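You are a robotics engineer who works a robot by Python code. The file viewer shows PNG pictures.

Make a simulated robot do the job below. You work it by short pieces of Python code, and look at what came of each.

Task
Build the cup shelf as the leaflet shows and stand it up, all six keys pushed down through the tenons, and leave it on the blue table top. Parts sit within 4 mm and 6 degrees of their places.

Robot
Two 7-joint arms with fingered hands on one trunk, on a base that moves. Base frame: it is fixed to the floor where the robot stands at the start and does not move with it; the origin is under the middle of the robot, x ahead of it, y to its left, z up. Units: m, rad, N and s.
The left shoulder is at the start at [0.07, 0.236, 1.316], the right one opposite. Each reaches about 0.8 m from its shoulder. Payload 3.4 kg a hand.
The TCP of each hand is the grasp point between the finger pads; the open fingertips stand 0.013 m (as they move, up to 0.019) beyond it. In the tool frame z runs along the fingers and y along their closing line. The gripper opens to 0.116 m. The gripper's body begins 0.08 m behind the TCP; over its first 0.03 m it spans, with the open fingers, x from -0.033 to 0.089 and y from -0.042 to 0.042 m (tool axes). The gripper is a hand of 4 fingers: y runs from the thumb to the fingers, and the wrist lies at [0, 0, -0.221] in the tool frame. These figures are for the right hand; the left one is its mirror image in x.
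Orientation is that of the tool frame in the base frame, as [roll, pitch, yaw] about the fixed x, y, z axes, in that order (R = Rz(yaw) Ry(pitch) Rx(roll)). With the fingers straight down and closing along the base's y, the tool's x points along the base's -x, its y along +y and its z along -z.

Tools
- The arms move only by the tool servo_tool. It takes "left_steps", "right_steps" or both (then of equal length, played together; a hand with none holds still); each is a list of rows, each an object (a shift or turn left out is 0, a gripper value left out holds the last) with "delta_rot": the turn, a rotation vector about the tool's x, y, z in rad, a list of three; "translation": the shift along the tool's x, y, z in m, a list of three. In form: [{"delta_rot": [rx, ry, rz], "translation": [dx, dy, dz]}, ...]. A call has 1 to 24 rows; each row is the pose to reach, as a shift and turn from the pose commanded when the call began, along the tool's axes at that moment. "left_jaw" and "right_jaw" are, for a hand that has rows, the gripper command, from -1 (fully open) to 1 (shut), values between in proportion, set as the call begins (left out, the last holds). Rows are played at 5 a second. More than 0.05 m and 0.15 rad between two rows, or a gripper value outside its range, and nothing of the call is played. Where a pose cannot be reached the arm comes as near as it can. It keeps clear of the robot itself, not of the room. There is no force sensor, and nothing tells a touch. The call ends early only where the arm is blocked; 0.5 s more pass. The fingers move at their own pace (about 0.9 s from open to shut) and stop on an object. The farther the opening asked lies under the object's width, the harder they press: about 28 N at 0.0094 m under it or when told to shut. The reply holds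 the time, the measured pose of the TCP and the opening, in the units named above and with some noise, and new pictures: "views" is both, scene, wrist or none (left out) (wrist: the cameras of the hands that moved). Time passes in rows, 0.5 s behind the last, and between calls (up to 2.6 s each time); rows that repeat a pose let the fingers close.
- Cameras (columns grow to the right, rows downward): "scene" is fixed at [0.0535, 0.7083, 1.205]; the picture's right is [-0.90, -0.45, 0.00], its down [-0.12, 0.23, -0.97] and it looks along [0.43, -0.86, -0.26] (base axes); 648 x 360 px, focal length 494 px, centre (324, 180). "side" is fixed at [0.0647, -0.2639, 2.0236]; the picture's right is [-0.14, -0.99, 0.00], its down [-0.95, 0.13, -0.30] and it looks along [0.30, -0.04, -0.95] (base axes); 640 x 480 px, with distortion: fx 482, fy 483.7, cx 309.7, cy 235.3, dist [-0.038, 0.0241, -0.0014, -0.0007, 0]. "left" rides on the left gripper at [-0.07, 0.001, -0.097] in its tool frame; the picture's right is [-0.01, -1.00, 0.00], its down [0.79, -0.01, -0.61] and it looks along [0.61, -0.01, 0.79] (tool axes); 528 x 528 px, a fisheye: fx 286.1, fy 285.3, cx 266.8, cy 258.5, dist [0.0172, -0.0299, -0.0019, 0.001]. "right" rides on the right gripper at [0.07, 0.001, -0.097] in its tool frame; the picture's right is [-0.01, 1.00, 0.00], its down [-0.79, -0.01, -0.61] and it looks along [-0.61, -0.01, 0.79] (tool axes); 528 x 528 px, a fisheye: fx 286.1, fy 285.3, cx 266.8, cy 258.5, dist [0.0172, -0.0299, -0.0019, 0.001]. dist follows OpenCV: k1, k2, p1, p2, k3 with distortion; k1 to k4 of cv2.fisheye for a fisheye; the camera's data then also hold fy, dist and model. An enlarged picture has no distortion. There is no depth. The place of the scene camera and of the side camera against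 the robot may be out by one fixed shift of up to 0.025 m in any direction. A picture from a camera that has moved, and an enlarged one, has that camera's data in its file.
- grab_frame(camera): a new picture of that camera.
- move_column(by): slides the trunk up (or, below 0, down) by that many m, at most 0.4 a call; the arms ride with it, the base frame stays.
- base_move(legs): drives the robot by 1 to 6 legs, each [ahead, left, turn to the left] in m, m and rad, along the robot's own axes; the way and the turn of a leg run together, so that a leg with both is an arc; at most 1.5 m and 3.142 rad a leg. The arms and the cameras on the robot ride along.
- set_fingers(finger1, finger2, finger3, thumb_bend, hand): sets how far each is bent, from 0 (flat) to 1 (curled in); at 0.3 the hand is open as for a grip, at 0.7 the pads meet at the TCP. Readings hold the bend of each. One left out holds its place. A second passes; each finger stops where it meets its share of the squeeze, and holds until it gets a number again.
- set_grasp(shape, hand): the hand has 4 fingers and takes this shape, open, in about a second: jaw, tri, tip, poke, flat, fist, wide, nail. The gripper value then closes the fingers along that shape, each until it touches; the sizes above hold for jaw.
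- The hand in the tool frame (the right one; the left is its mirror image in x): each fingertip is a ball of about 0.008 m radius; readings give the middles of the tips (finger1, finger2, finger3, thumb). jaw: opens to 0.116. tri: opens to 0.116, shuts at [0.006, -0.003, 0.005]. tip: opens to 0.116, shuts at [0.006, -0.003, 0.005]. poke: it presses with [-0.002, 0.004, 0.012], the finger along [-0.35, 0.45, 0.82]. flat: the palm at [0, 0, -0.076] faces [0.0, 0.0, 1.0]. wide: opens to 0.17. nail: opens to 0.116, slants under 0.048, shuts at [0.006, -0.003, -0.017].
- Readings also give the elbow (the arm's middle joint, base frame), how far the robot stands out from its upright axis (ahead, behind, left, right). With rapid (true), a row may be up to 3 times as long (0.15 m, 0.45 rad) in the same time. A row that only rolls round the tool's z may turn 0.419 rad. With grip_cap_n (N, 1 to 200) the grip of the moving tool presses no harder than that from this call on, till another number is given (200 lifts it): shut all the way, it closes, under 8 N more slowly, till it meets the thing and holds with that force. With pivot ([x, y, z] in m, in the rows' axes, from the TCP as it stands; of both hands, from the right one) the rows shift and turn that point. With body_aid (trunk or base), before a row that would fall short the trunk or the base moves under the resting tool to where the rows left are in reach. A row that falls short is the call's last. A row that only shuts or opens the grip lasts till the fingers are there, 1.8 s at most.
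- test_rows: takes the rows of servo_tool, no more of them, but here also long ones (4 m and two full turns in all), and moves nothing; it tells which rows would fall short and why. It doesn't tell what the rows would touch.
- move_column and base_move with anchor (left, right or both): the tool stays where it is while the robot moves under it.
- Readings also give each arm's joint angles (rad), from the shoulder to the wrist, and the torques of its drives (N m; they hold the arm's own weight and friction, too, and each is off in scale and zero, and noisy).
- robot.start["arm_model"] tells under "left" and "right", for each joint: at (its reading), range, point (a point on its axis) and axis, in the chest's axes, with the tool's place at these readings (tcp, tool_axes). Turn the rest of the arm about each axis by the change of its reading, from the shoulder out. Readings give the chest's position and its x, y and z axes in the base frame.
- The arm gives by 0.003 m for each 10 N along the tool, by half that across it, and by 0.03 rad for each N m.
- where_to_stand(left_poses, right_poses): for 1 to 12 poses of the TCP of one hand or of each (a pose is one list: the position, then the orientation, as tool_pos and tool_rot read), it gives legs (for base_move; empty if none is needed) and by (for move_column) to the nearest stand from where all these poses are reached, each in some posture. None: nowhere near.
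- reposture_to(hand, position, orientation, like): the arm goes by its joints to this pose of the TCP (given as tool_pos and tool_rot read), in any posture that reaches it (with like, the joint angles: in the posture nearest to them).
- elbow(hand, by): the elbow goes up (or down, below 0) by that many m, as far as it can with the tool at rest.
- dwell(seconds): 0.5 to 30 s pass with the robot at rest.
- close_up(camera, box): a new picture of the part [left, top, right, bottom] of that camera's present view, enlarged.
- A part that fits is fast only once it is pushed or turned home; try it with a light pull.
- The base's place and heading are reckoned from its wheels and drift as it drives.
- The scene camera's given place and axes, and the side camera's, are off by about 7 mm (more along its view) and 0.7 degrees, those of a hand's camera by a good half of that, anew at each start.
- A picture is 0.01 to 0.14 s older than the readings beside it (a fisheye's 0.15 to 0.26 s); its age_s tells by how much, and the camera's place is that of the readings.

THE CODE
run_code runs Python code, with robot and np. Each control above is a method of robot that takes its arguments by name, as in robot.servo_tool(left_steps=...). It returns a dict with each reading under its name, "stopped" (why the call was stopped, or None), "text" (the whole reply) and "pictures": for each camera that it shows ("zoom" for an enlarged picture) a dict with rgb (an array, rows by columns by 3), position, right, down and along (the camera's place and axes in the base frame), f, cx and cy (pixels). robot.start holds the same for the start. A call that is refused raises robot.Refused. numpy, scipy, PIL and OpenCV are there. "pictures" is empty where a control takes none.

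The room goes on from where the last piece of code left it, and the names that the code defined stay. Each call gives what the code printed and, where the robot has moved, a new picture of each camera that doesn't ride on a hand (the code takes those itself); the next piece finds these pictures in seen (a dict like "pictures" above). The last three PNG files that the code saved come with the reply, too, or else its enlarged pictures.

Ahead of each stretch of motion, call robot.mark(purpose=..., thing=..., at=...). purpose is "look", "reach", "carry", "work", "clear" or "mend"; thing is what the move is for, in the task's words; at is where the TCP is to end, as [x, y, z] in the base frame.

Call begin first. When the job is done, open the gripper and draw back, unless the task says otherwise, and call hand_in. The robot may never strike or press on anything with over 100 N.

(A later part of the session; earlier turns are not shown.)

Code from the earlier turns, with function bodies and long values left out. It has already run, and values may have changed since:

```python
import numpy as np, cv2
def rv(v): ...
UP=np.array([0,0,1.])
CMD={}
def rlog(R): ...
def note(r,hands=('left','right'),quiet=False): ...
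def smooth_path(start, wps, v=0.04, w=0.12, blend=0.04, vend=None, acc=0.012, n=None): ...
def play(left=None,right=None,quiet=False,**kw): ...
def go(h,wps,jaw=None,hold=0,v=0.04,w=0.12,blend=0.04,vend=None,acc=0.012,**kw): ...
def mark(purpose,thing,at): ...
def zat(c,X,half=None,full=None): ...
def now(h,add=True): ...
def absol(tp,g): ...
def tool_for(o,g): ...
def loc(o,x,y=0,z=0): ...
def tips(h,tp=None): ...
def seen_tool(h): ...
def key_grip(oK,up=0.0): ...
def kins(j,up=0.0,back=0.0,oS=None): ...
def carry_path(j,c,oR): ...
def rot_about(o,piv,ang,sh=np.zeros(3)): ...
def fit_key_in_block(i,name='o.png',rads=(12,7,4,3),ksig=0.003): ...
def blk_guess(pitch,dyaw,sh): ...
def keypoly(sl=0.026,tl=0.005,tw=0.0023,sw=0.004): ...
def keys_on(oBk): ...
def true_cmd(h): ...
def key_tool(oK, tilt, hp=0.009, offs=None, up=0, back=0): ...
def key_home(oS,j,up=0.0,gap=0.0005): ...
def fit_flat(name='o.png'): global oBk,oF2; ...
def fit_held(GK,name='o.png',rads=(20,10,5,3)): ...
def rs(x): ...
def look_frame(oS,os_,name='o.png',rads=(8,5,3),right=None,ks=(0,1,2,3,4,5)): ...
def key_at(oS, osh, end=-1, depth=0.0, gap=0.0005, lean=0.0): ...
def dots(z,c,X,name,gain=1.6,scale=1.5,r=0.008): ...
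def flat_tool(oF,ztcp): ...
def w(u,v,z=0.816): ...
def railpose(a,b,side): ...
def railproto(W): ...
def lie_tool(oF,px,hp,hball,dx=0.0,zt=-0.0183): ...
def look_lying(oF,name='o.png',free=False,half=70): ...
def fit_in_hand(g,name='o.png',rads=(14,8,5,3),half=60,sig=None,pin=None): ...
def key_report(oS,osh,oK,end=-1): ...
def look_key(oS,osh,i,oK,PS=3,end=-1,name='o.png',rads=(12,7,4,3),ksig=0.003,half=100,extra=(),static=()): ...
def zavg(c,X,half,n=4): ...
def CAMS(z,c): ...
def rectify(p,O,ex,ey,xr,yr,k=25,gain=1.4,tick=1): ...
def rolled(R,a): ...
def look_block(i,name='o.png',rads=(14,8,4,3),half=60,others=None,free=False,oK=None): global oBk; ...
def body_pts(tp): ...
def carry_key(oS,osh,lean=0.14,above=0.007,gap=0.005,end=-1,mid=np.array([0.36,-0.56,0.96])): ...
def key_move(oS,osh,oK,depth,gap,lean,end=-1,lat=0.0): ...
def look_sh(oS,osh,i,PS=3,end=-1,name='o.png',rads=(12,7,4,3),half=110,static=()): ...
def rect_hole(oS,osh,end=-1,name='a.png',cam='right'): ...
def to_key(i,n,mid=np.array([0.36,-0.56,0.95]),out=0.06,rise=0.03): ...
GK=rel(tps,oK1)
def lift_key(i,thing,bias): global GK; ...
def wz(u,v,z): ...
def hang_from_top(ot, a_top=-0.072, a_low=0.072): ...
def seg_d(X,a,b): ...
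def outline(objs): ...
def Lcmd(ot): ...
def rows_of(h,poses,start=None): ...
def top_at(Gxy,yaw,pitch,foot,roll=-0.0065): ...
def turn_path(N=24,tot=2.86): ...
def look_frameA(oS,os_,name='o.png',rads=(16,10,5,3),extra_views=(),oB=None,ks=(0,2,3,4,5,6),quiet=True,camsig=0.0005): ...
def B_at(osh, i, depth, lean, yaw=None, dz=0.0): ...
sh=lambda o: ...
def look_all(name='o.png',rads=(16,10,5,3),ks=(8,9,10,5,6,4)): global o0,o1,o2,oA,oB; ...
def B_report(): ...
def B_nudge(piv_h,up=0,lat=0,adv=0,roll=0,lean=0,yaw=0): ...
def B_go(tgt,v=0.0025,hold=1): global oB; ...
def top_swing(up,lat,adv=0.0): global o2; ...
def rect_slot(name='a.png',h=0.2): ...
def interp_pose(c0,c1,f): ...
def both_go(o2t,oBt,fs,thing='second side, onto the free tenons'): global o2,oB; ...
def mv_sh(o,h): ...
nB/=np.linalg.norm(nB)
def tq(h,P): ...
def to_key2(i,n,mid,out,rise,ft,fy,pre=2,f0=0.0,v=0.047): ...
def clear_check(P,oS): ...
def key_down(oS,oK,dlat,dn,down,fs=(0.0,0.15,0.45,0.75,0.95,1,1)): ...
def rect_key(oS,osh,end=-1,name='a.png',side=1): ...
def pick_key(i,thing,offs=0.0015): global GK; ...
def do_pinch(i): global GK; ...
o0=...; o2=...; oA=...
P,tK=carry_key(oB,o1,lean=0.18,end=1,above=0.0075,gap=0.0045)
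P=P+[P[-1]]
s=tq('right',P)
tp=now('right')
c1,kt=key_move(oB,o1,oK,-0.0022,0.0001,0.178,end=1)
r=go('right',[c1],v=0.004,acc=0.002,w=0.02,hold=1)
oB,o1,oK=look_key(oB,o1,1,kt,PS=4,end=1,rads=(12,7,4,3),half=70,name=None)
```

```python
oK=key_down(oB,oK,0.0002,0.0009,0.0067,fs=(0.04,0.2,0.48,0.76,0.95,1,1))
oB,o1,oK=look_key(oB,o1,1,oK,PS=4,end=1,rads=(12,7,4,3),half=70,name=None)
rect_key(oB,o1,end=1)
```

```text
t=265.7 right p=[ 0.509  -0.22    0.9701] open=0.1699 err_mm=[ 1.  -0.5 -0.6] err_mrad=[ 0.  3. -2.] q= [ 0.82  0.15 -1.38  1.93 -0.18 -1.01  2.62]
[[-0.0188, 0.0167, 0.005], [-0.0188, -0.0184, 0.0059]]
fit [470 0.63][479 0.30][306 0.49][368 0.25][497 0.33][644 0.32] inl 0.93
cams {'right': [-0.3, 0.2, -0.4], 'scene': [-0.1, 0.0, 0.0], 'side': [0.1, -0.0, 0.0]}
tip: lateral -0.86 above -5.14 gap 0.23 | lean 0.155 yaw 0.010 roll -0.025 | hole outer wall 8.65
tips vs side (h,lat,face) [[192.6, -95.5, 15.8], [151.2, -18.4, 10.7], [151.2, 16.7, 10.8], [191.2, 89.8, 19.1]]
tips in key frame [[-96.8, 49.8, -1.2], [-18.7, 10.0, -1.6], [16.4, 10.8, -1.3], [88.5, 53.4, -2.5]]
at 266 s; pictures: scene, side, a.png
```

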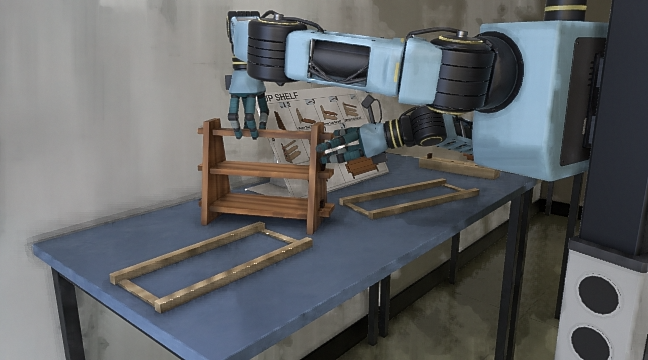

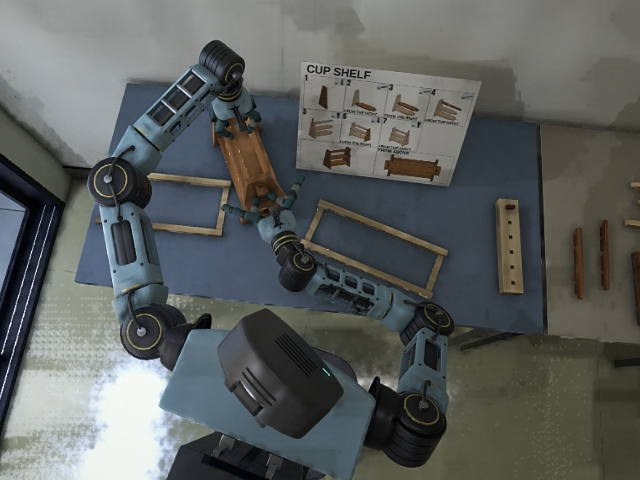

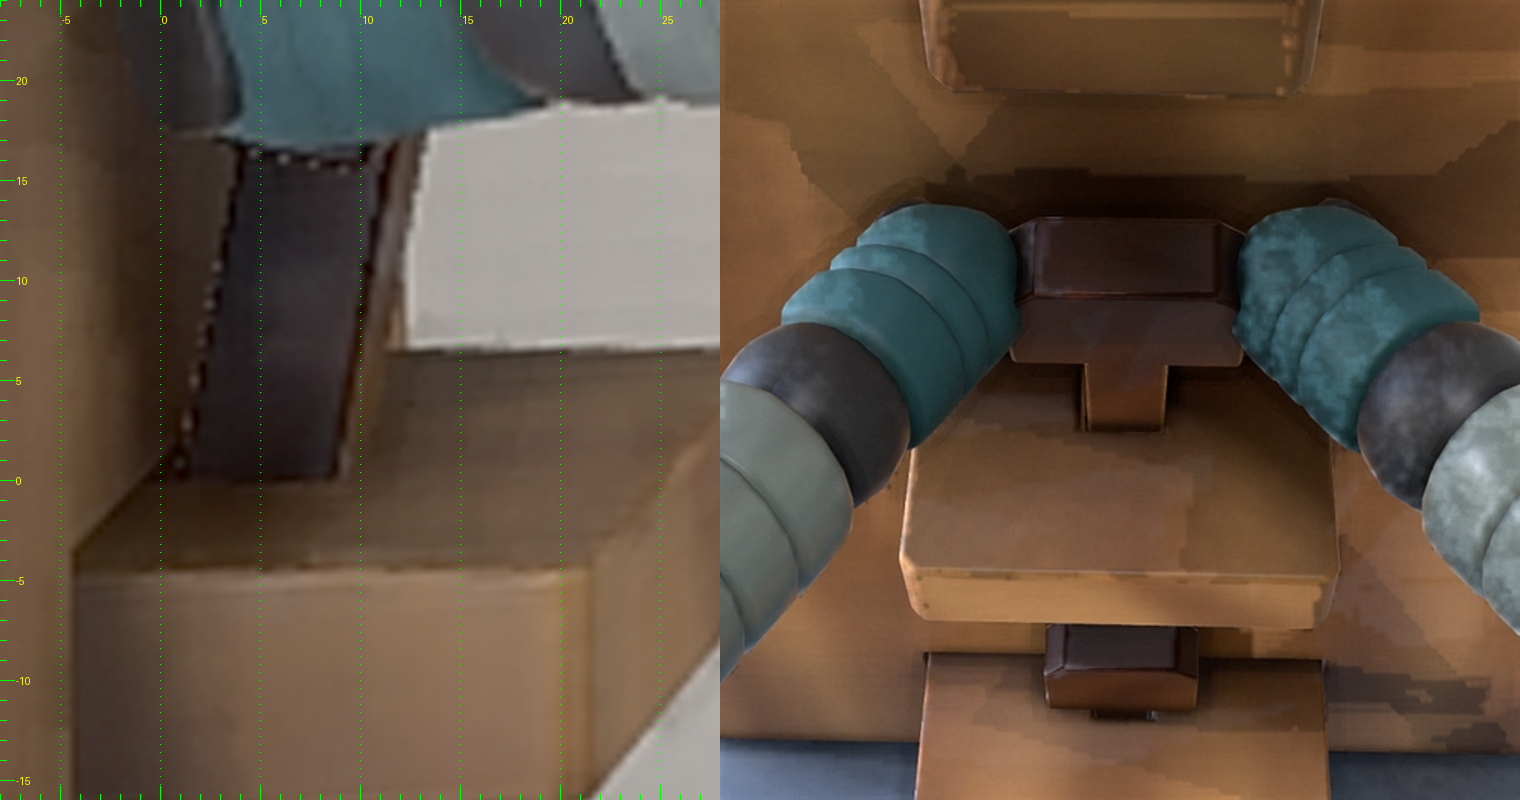

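```python
mark('clear','fifth key',CMD['right'][0])
r=robot.set_fingers(finger2=0.58,finger3=0.58,hand='right'); note(r,('right',)); print(r['right_fingertips'][1:3])
kh=key_at(oB,o1,1,depth=0.0238,gap=0.0006,lean=0.0)
oB,o1,oK=look_key(oB,o1,1,kh,PS=4,end=1,rads=(12,7,4,3),half=70,name='o.png')
rect_key(oB,o1,end=1); KB1=oK
```

```text
t=266.7 right p=[ 0.5087 -0.2196  0.9699] open=0.1699 err_mm=[ 0.7 -0.1 -0.8] err_mrad=[ 0.  3. -1.] q= [ 0.82  0.15 -1.38  1.93 -0.18 -1.01  2.62]
[[-0.0194, 0.027, 0.0045], [-0.0189, -0.0269, 0.0046]]
fit [531 0.56][503 0.31][326 0.54][378 0.25][545 0.30][649 0.30] inl 0.93
cams {'right': [-0.6, 0.5, -1.1], 'scene': [0.0, 0.0, 0.1], 'side': [0.1, -0.1, 0.1]}
tip: lateral -0.37 above -23.50 gap 0.42 | lean 0.003 yaw 0.002 roll -0.017 | hole outer wall 8.75
tips vs side (h,lat,face) [[191.7, -94.8, 16.4], [149.9, -27.9, 11.7], [150.7, 25.9, 12.9], [190.6, 90.5, 19.8]]
tips in key frame [[-96.5, 66.3, -12.0], [-29.0, 25.7, -7.3], [24.9, 27.3, -8.5], [88.8, 68.3, -15.1]]
at 267 s; pictures: scene, side, o.png, a.png
```

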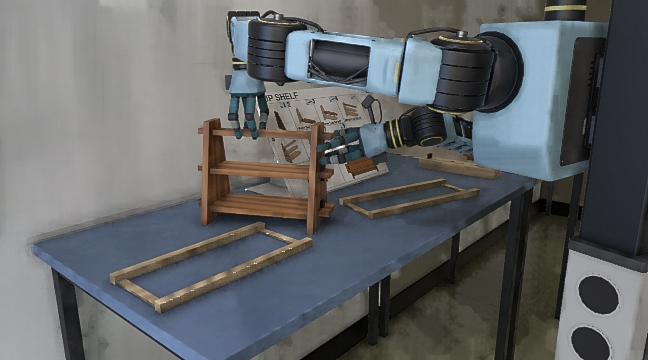

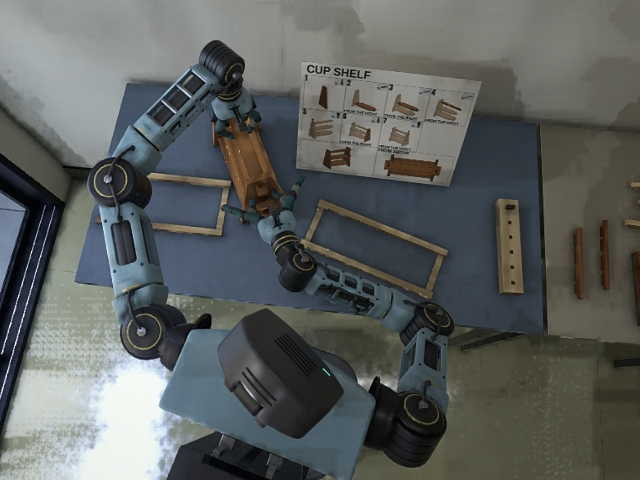

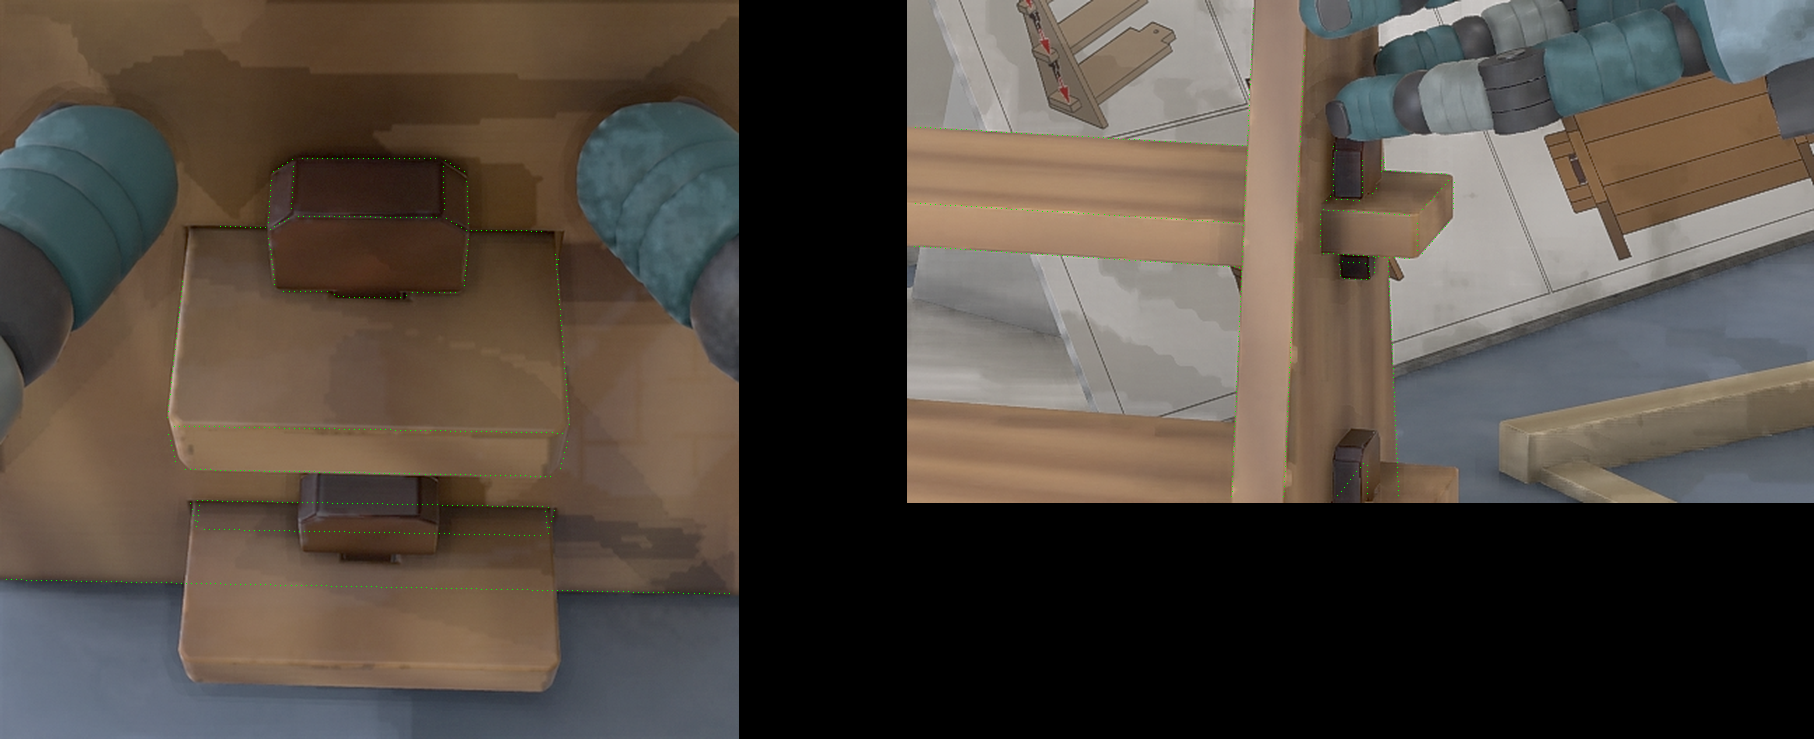

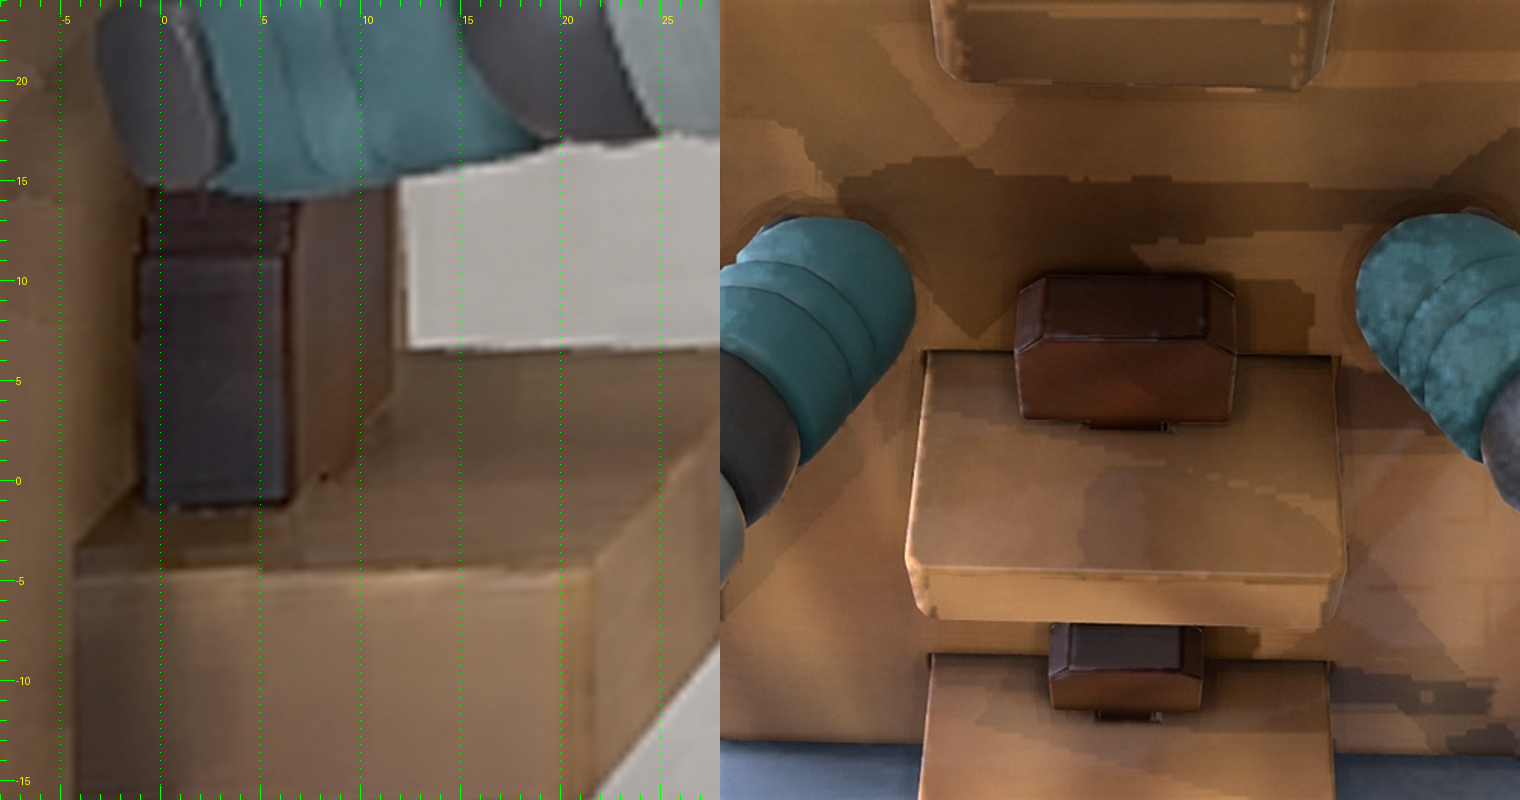

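```python
P,t1=to_key(5,nB,out=0.06,rise=0.008,mid=np.array([0.39,-0.56,0.95]))
P=P+[P[-1]]
s=tq('right',P); print(len(P),np.round(t1[0],4),s); clear_check(P,oB)
assert 'every' in s
mark('reach','sixth key',t1[0])
r=play(right=P)
oK,tps=look_block(5)
```

```text
22 [ 0.4248 -0.8465  0.8713] every row is in reach
{'upper': (0.0444, 'side2'), 'lower': (0.0072, 'side2'), 'key': (0.0, 'tenon1')}
t=272.6 right p=[ 0.4259 -0.8465  0.8713] open=0.1699 err_mm=[ 1.1  0.  -0. ] err_mrad=[-2.  1.  3.] q= [ 1.63  1.05 -2.27  1.29  1.17  0.2   2.14]
fit [324 0.42][95 0.62][277 0.17][348 0.27] inl 0.94
cams {'right': [1.8, -1.1, -0.8], 'side': [-0.2, 0.2, -0.1], 'scene': [-0.0, -0.0, -0.0]}
block moved [-0.1  0.2 -0. ] key moved [-0.3  0.3  0.1] yaw -0.225
tips in key frame [[-25.8, 21.7, -8.5], [26.8, 21.9, -9.8]] seen-cmd [ 1.8 -0.8 -0.1] [-1.2  1.5  3.5]
at 273 s; pictures: scene, side, o.png
```

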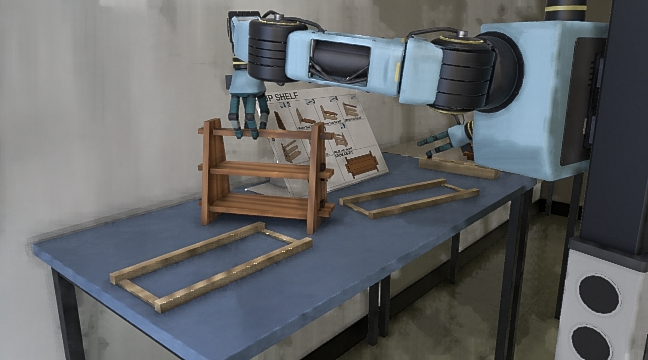

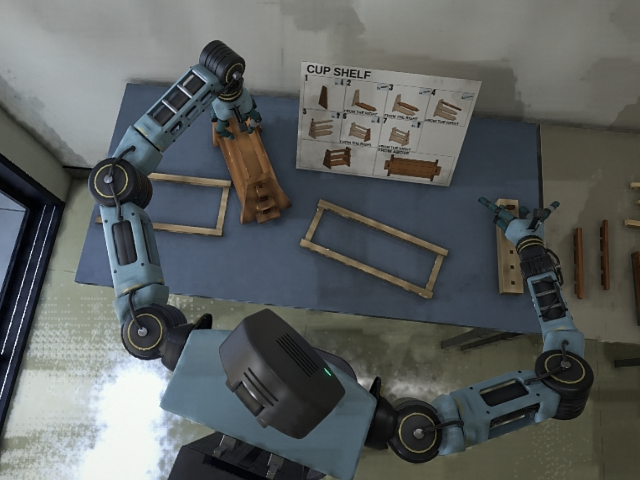

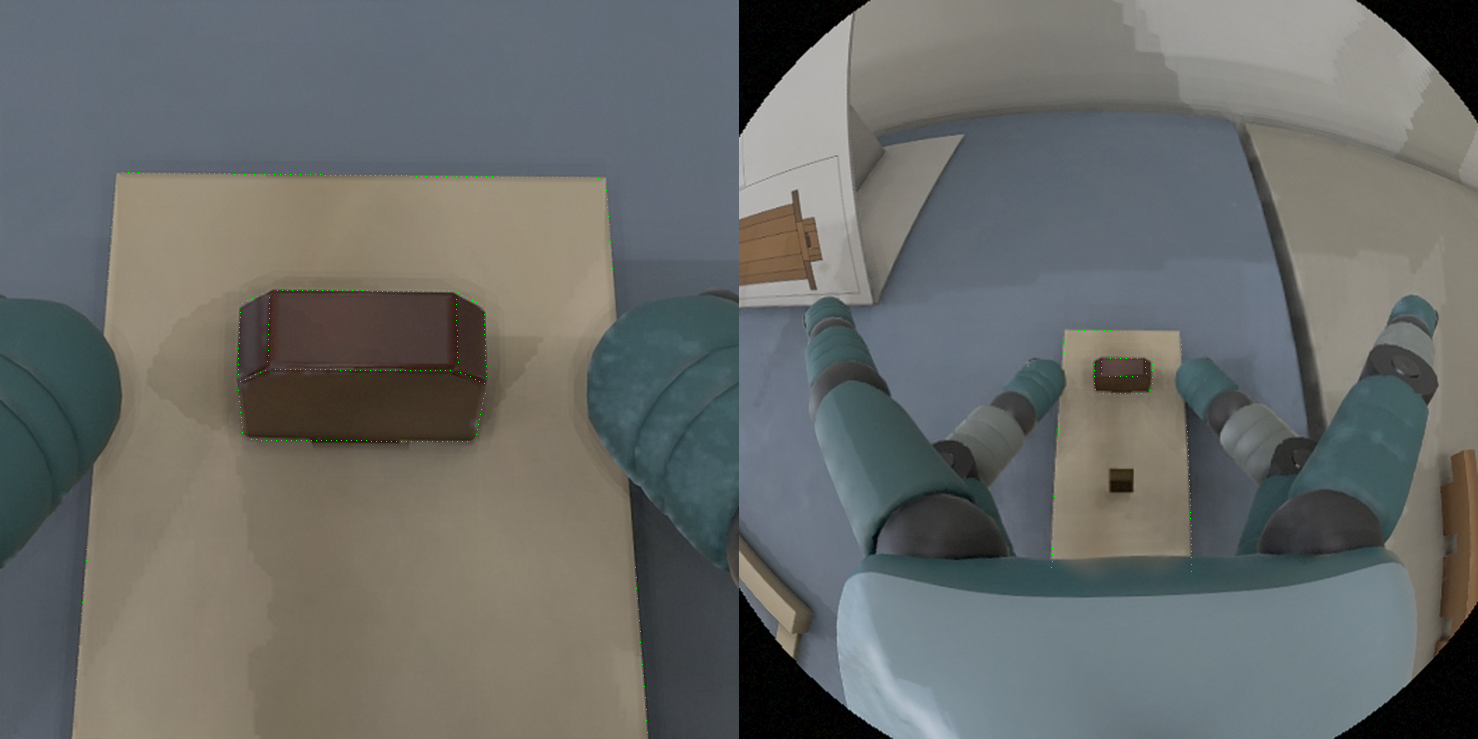

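```python
ok=pick_key(5,'sixth key',offs=0.0017); print(ok)
```

```text
t=274.5 right p=[ 0.4334 -0.8486  0.8597] open=0.1699 err_mm=[ 1.1 -0.4  0.2] err_mrad=[-1.  6.  1.] q= [ 1.56  1.02 -2.22  1.24  1.22  0.2   2.1 ]
fit [345 0.31][95 0.55][263 0.18][320 0.26] inl 0.95
cams {'right': [0.6, -0.3, -0.6], 'side': [-0.2, 0.1, -0.1], 'scene': [0.1, -0.0, -0.0]}
block moved [ 0.1 -0.1 -0. ] key moved [-0.  -0.1  0.1] yaw -0.231
tips in key frame [[-26.2, 10.1, -1.4], [26.4, 10.4, -2.2]] seen-cmd [ 1.4 -1.3  0.2] [-1.1  6.   1.1]
pinch error mm [-0.49  0.25  0.17]
t=275.9 right p=[ 0.4334 -0.8485  0.8599] open=0.1699 err_mm=[ 1.1 -0.3  0.4] err_mrad=[-1.  6.  1.] q= [ 1.56  1.02 -2.22  1.24  1.22  0.2   2.1 ]
[[-0.0192, 0.017, 0.0045], [-0.0194, -0.0163, 0.0045]]
fit [211 0.19][74 0.61][242 0.17][332 0.27] inl 0.96
cams {'right': [0.4, -0.3, -0.5], 'side': [-0.2, 0.1, -0.0], 'scene': [0.1, -0.0, -0.0]}
block moved [-0. -0.  0.] key moved [ 0.3 -0.2 -0. ] yaw -0.209
tips in key frame [[-17.4, 10.4, -3.0], [15.9, 10.2, -2.5]] seen-cmd [ 1.3 -1.4  0.4] [-1.2  5.9  1. ]
True
at 276 s; pictures: scene, side, a.png
```

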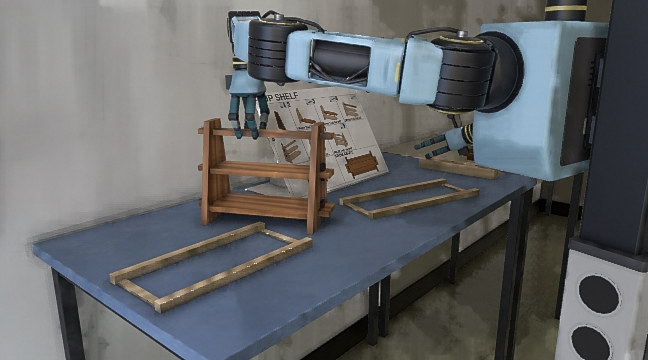

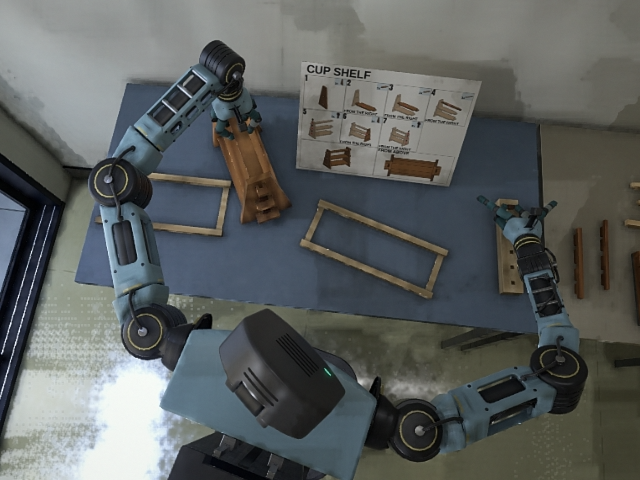

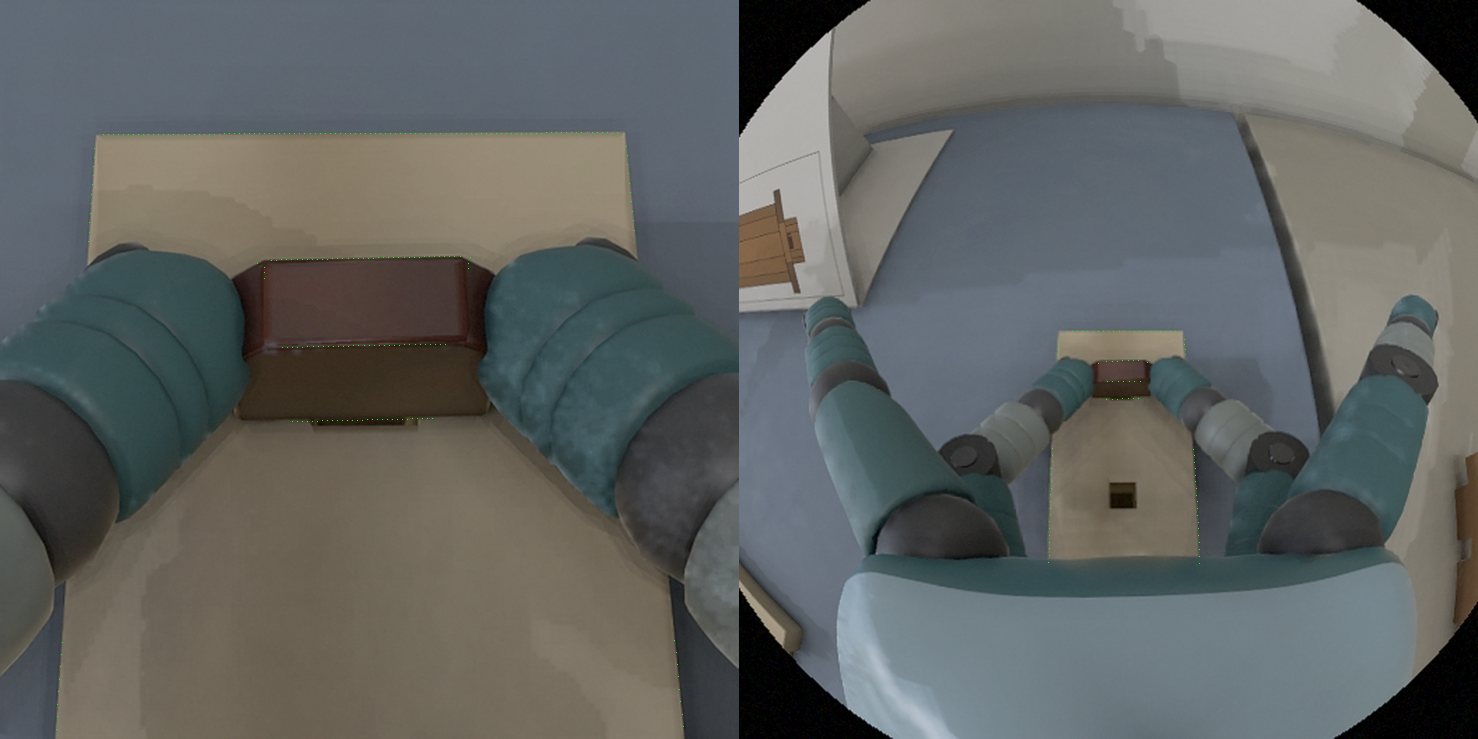

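```python
lift_key(5,'sixth key',np.array([0.0002,0.0002,0]))
oA,o0,o1,o2,oB=look_frameA(oA,[o0,o1,o2],oB=oB,name=None,rads=(10,5,3),extra_views=[('side',zat('side',loc(oB,0.1),half=53))],camsig=0.0007); B_report()
rect_hole(oB,o2,end=1,name='h1.png',cam='side')
P,tK=carry_key(oB,o2,lean=0.17,end=1,above=0.0075,gap=0.0045,mid=np.array([0.39,-0.56,1.0])); P=P+[P[-1]]
print(len(P),np.round(tK[0],4),tq('right',P[:24])); clear_check(P,oB)
for p,R in P[-7:]: print(np.round((p-oB[1])@oB[0]*1000))
```

```text
t=278.0 right p=[ 0.4337 -0.8485  0.8911] open=0.1699 err_mm=[ 1.2 -0.5 -0.4] err_mrad=[ 3. -1.  3.] q= [ 1.7   1.05 -2.29  1.32  1.15  0.16  2.19]
[[-0.0185, 0.0167, 0.0056], [-0.0194, -0.0163, 0.0045]]
fit [157 0.23][58 0.65][286 0.13][369 0.26] inl 0.97
cams {'right': [1.1, -0.5, 0.1], 'side': [-0.2, 0.1, -0.1], 'scene': [-0.0, -0.0, -0.0]}
block moved [-0.1  0.2  0. ] key moved [ 1.3 -0.8 -0.2] yaw -0.206
tips in key frame [[-16.9, 10.9, -1.9], [16.2, 10.5, -2.6]] seen-cmd [ 1.3 -1.4  0.9] [ 3.  -0.8  0.8]
turned [-0.0047  0.0033  0.0035] moved [-0.1944 -0.2985  0.1827]
fit [228 0.31][211 0.41][455 0.25][526 0.30][764 0.30][366 0.23][418 0.31][354 0.21][704 0.24] inl 0.95
cams {'left': [1.9, 1.0, -0.4], 'scene': [-0.2, 0.1, 0.2], 'side': [-0.1, -0.2, -0.1]}
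tenon tip: out/left/up mm [ 0.49  0.16 -0.23]  roll/pitch/yaw mrad [-0.1 -1.1 -4.1]
tenon tip: out/left/up mm [ 0.52  0.14 -0.15]  roll/pitch/yaw mrad [-0.2 -1.6 -5.2]
tenon tip: out/left/up mm [ 1.29 -0.36  0.68]  roll/pitch/yaw mrad [-5.2 -0.1  0.9]
side A lean out -0.001 roll 0.0005 foot low mm -0.5 [ 0.7656 -0.1635  0.7998]
pitch [0.0001, 0.0005, -0.0009] tenon end heights vs nominal [np.float64(-0.61), np.float64(-0.39), np.float64(-0.01)]
tenon 0 end vs slot: up -0.08 lateral 0.65 depth 39.56 | pitch 5 yaw 4 roll -0
tenon 1 end vs slot: up 0.14 lateral 1.03 depth 39.25 | pitch 6 yaw 5 roll -0
tenon 2 end vs slot: up 0.52 lateral -0.37 depth 39.69 | pitch 4 yaw -1 roll -5
side B lean away 0.0051 foot low mm -0.4 [ 0.5266 -0.2154  0.7998]
23 [ 0.5034 -0.2211  1.0658] right hand would fall short: row 12 (row 12: joint 4 at its end (1 is at the shoulder); short by 0.044 m and 0.035 rad; another posture of the arm reaches the last pose; with body_aid the robot looks for a place from which the rows are in reach)
{'upper': (0.0772, 'side3'), 'lower': (0.0181, 'side3'), 'key': (0.0068, 'tenon2')}
[269. -18.  90.]
[270.  -8.  71.]
[269.  -4.  53.]
[268.  -3.  39.]
[267.  -1.  29.]
[266.  -1.  23.]
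[266.  -1.  23.]
at 278 s; pictures: scene, side, o.png, h1.png
```

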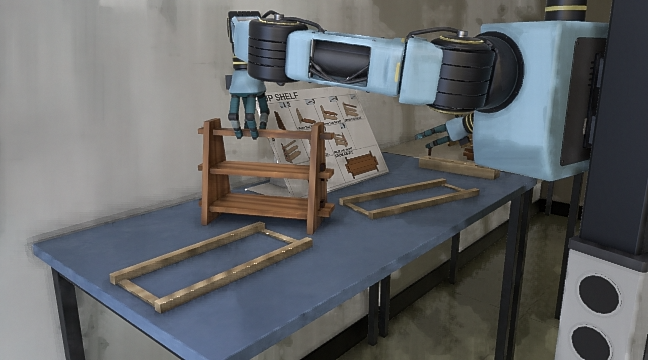

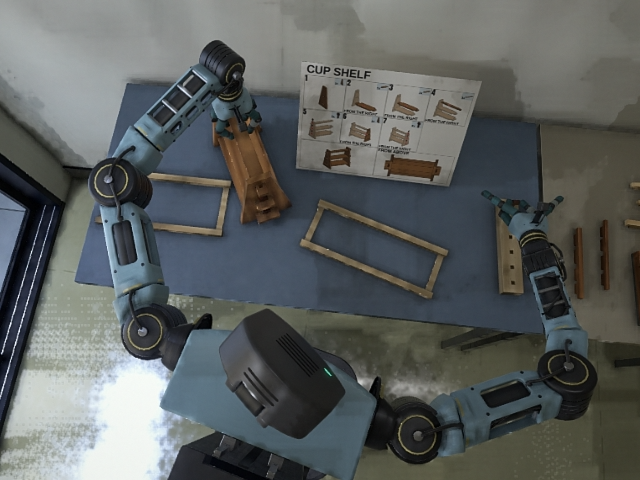

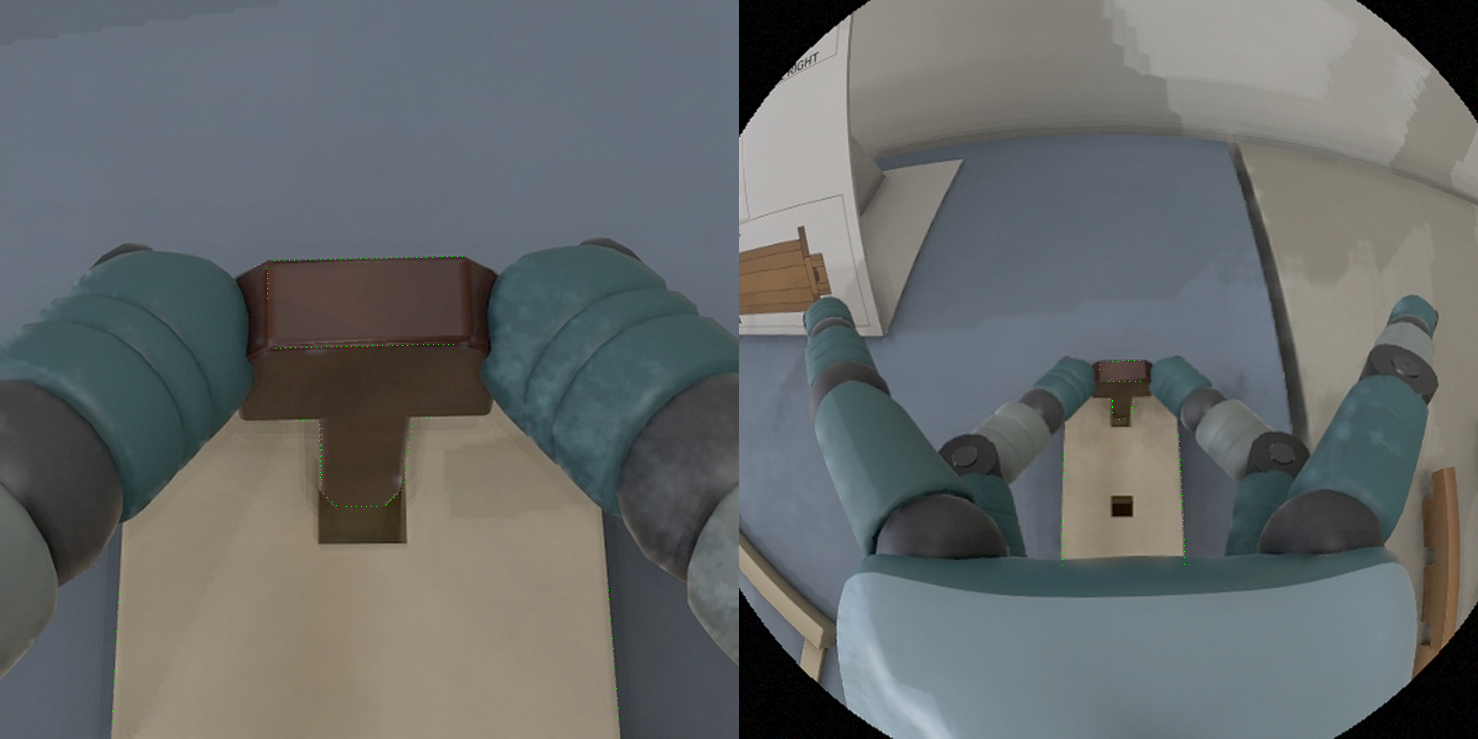

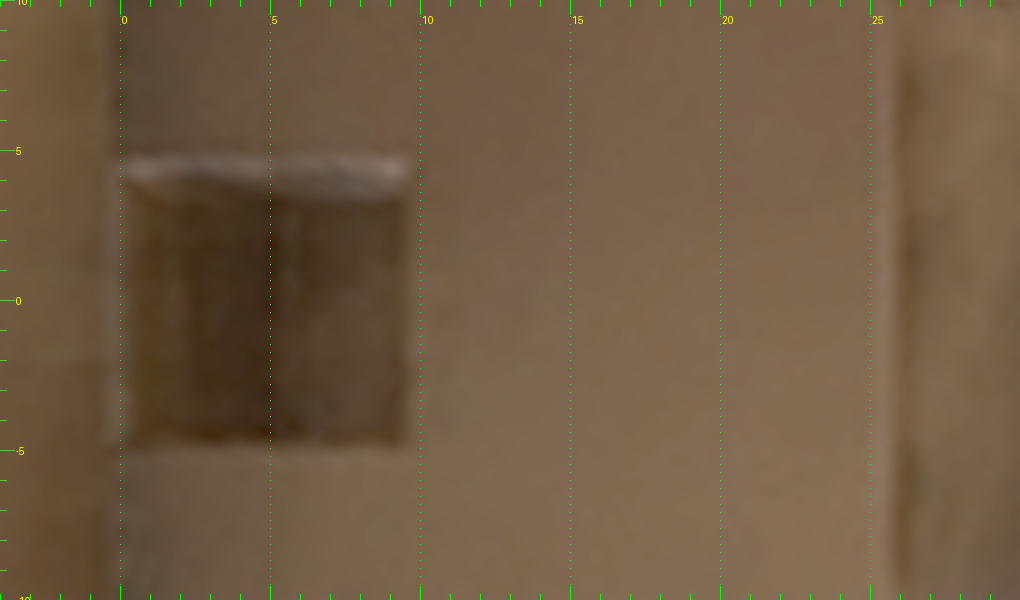

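```python
def carry_key2(oS,osh,lean,above,gap,mid,out=0.05,side=0.02,end=1):
    kp=key_at(oS,osh,end,depth=-above,gap=gap,lean=lean); tK=tool_for(kp,GK); n=oS[0][:,2]; c0=CMD['right']; dR=rlog(tK[1]@c0[1].T)
    w2=tK[0]+n*out+UP*0.014+np.cross(UP,n)*side
    wps=[(c0[0]+np.array([0.0,0.02,0.04]),c0[1]),(np.array(mid),rv(dR*0.45)@c0[1]),(w2,tK[1]),tK]
    P=smooth_path(c0,wps,v=0.045,w=0.11,blend=[0.03,0.1,0.03],vend=0.3,acc=0.014); return P+[P[-1]],tK
for mid in [(0.44,-0.56,1.0),(0.46,-0.56,1.0),(0.46,-0.54,1.02)]:
    P,tK=carry_key2(oB,o2,0.10,0.0075,0.0045,mid)
    print(mid,len(P),np.round(tK[0],4),tq('right',P[:24])[:140]); clear_check(P,oB)
for p,R in P[-9:]: print(np.round((p-oB[1])@oB[0]*1000))
```

```text
(0.44, -0.56, 1.0) 22 [ 0.507  -0.2203  1.0665] every row is in reach
{'upper': (0.0768, 'side3'), 'lower': (0.0173, 'side3'), 'key': (0.0071, 'tenon2')}
(0.46, -0.56, 1.0) 22 [ 0.507  -0.2203  1.0665] every row is in reach
{'upper': (0.0768, 'side3'), 'lower': (0.0173, 'side3'), 'key': (0.0071, 'tenon2')}
(0.46, -0.54, 1.02) 22 [ 0.507  -0.2203  1.0665] every row is in reach
{'upper': (0.0768, 'side3'), 'lower': (0.0173, 'side3'), 'key': (0.0071, 'tenon2')}
[ 264. -100.   87.]
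[270. -70.  80.]
[276. -44.  74.]
[277. -24.  63.]
[275. -13.  48.]
[271.  -7.  35.]
[268.  -3.  25.]
[267.  -1.  19.]
[267.  -1.  19.]
at 278 s; pictures: scene, side
```

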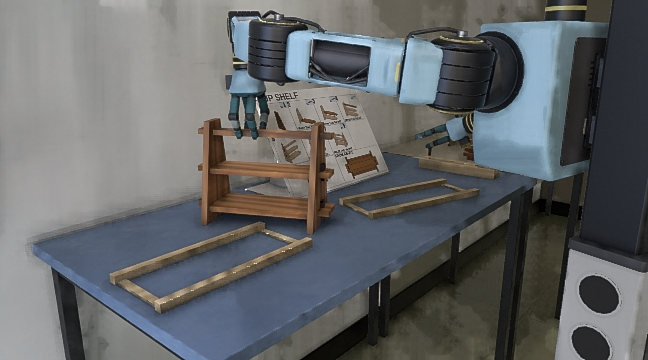

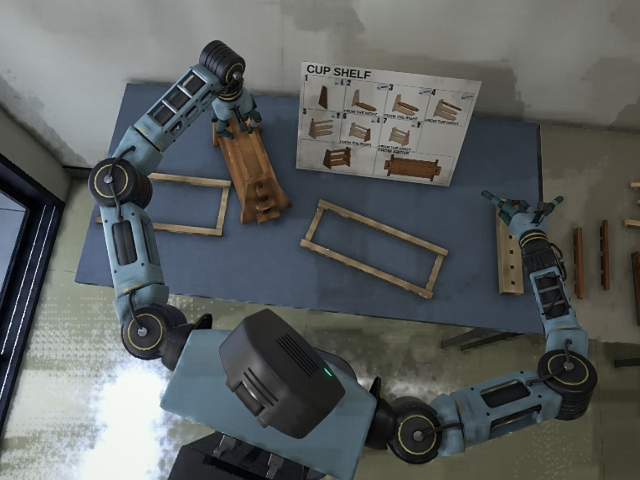

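```python
P,tK=carry_key2(oB,o2,0.10,0.0075,0.0045,(0.445,-0.56,1.0))
s=tq('right',P); print(s); assert 'every' in s
mark('carry','sixth key, to the top tenon at the second side',tK[0])
r=play(right=P); print(r['right_fingertips'][1:3])
tp=now('right'); oK=absol(tp,GK)
oB,o2,oK=look_key(oB,o2,2,oK,PS=4,end=1,rads=(20,12,7,4,3),half=70)
rect_key(oB,o2,end=1)
```

```text
every row is in reach
t=283.3 right p=[ 0.508  -0.2204  1.0659] open=0.1699 err_mm=[ 1.  -0.1 -0.6] err_mrad=[0. 3. 6.] q= [ 1.15  0.06 -1.3   1.99  0.2  -1.31  2.61]
[[-0.0185, 0.0167, 0.0056], [-0.0194, -0.0163, 0.0045]]
fit [662 0.42][439 0.26][235 0.53][286 0.23][258 0.41][514 0.29] inl 0.9
cams {'right': [0.2, 0.9, -0.4], 'scene': [-0.0, 0.0, 0.1], 'side': [-0.0, -0.2, -0.0]}
tip: lateral -0.90 above 6.55 gap 5.09 | lean 0.087 yaw 0.006 roll 0.001 | hole outer wall 9.32
tips vs side (h,lat,face) [[289.0, -94.7, 19.1], [247.0, -18.0, 14.0], [246.6, 15.1, 14.8], [286.9, 90.6, 14.8]]
tips in key frame [[-93.8, 53.6, -4.0], [-17.2, 11.2, -2.2], [15.8, 10.9, -2.8], [91.4, 50.9, 1.1]]
at 283 s; pictures: scene, side, o.png, a.png
```

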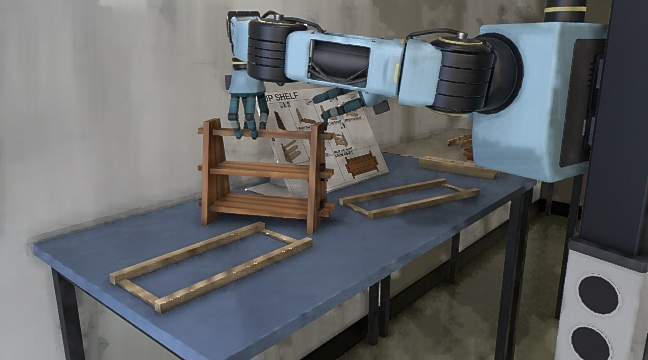

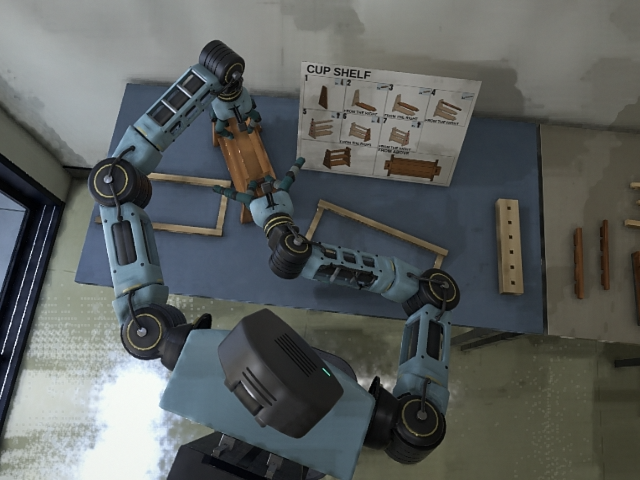

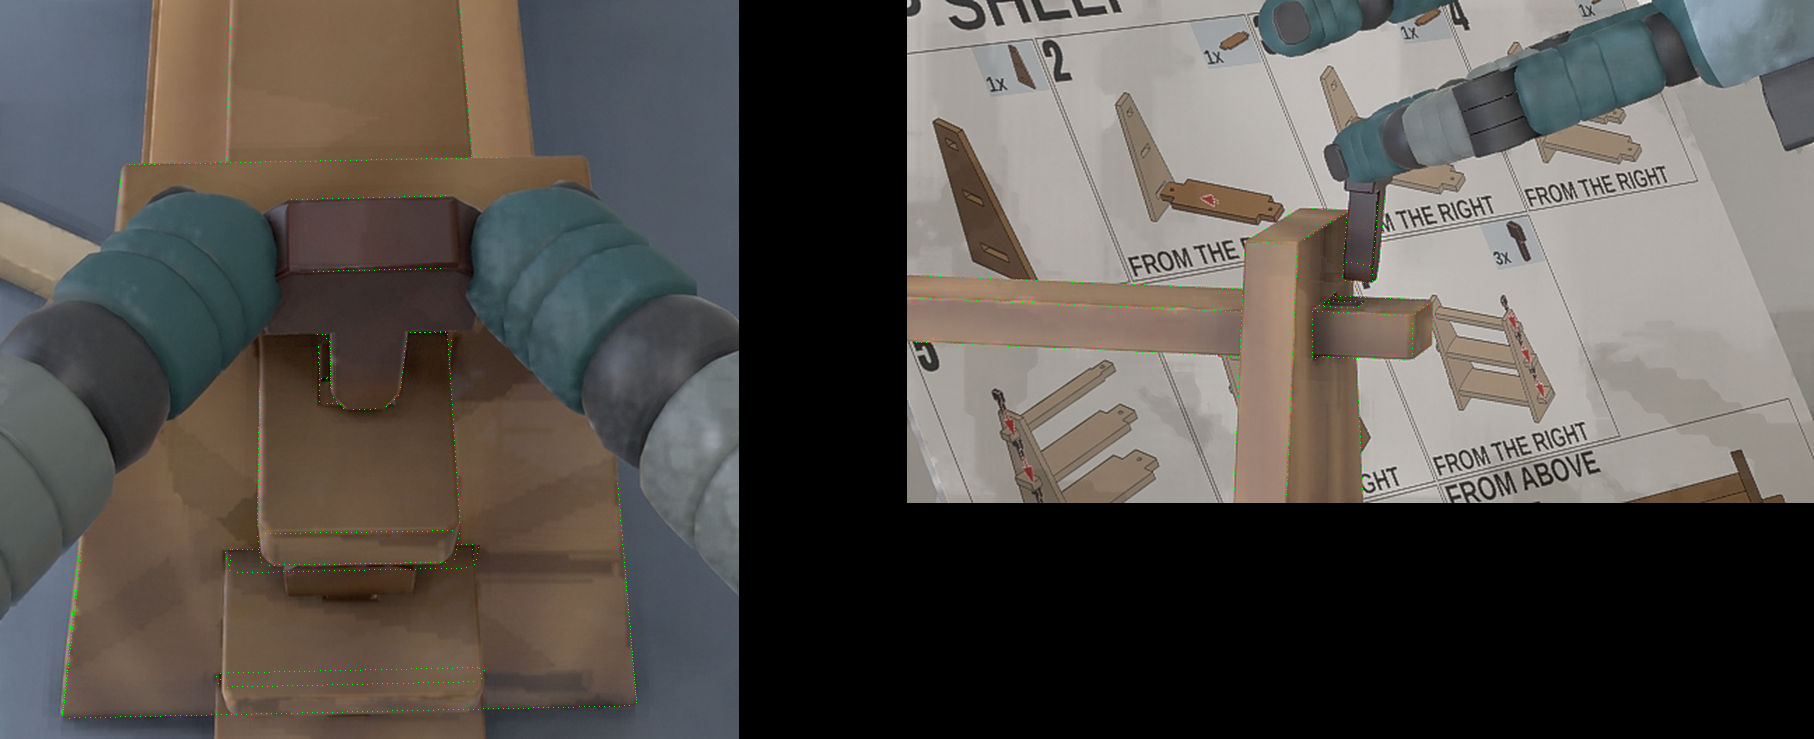

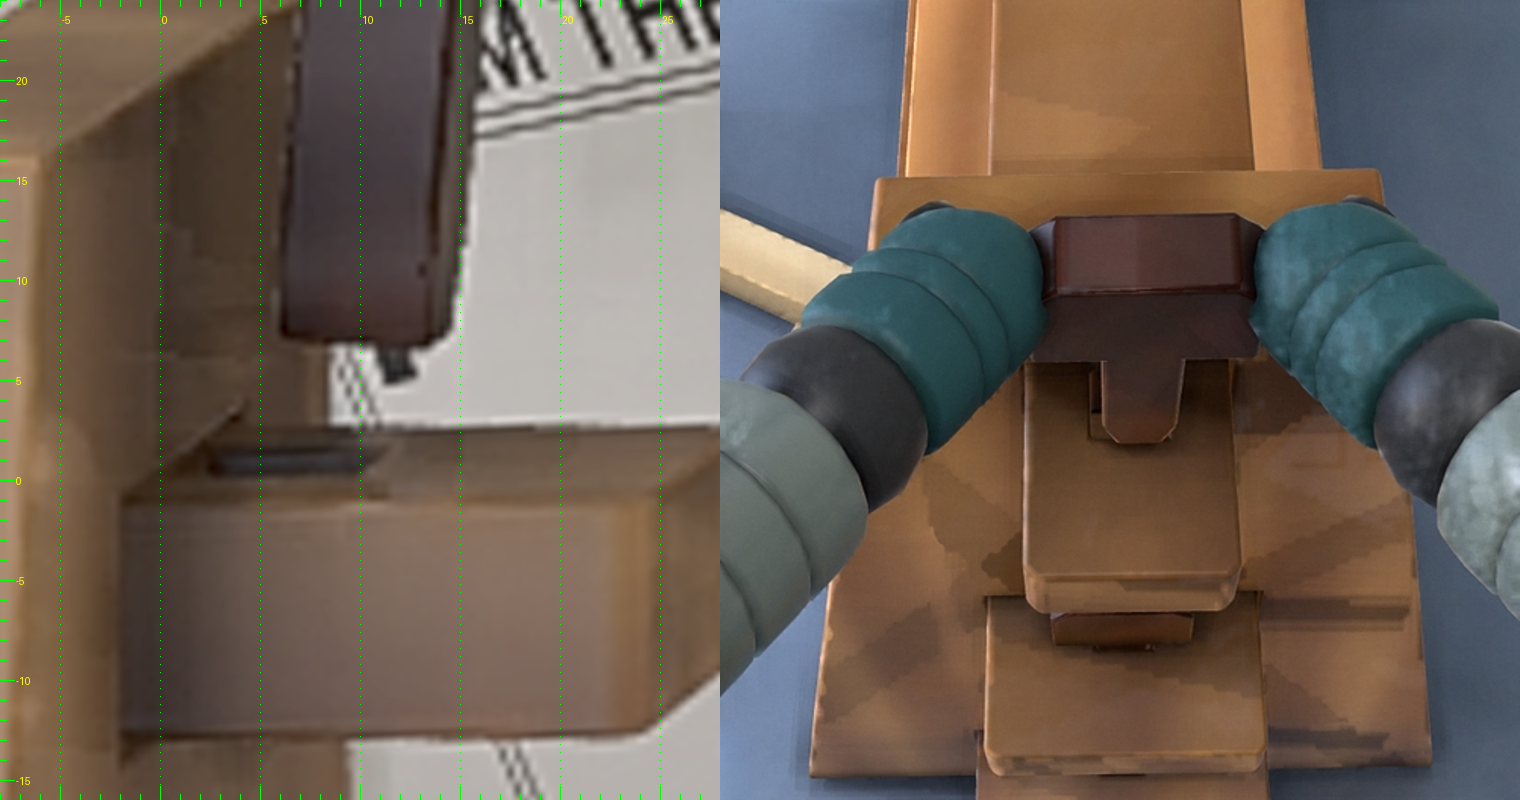

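```python
c1,kt=key_move(oB,o2,oK,-0.0024,0.0003,0.09,end=1,lat=0.0005)
mark('work','sixth key, into the top tenon',c1[0])
r=go('right',[c1],v=0.004,acc=0.002,w=0.02,hold=1)
oB,o2,oK=look_key(oB,o2,2,kt,PS=4,end=1,rads=(12,7,4,3),half=70,name=None)
rect_key(oB,o2,end=1)
```

```text
t=284.3 right p=[ 0.512  -0.2182  1.0619] open=0.1699 err_mm=[ 0.8 -0.4 -0.4] err_mrad=[-0.  6. -1.] q= [ 1.14  0.04 -1.31  1.96  0.19 -1.31  2.61]
fit [628 0.49][459 0.28][221 0.54][283 0.21][254 0.43][502 0.30] inl 0.9
cams {'right': [0.3, -1.2, 1.2], 'scene': [0.1, 0.1, -0.1], 'side': [-0.1, 0.1, -0.0]}
tip: lateral -0.36 above 2.05 gap 0.76 | lean 0.079 yaw -0.003 roll 0.004 | hole outer wall 9.36
tips vs side (h,lat,face) [[285.6, -94.0, 15.9], [243.5, -17.3, 10.2], [243.1, 15.7, 10.7], [283.3, 91.3, 9.9]]
tips in key frame [[-93.6, 55.0, -4.8], [-17.1, 12.3, -2.7], [15.9, 11.8, -3.4], [91.7, 51.5, 0.4]]
at 284 s; pictures: scene, side, a.png
```

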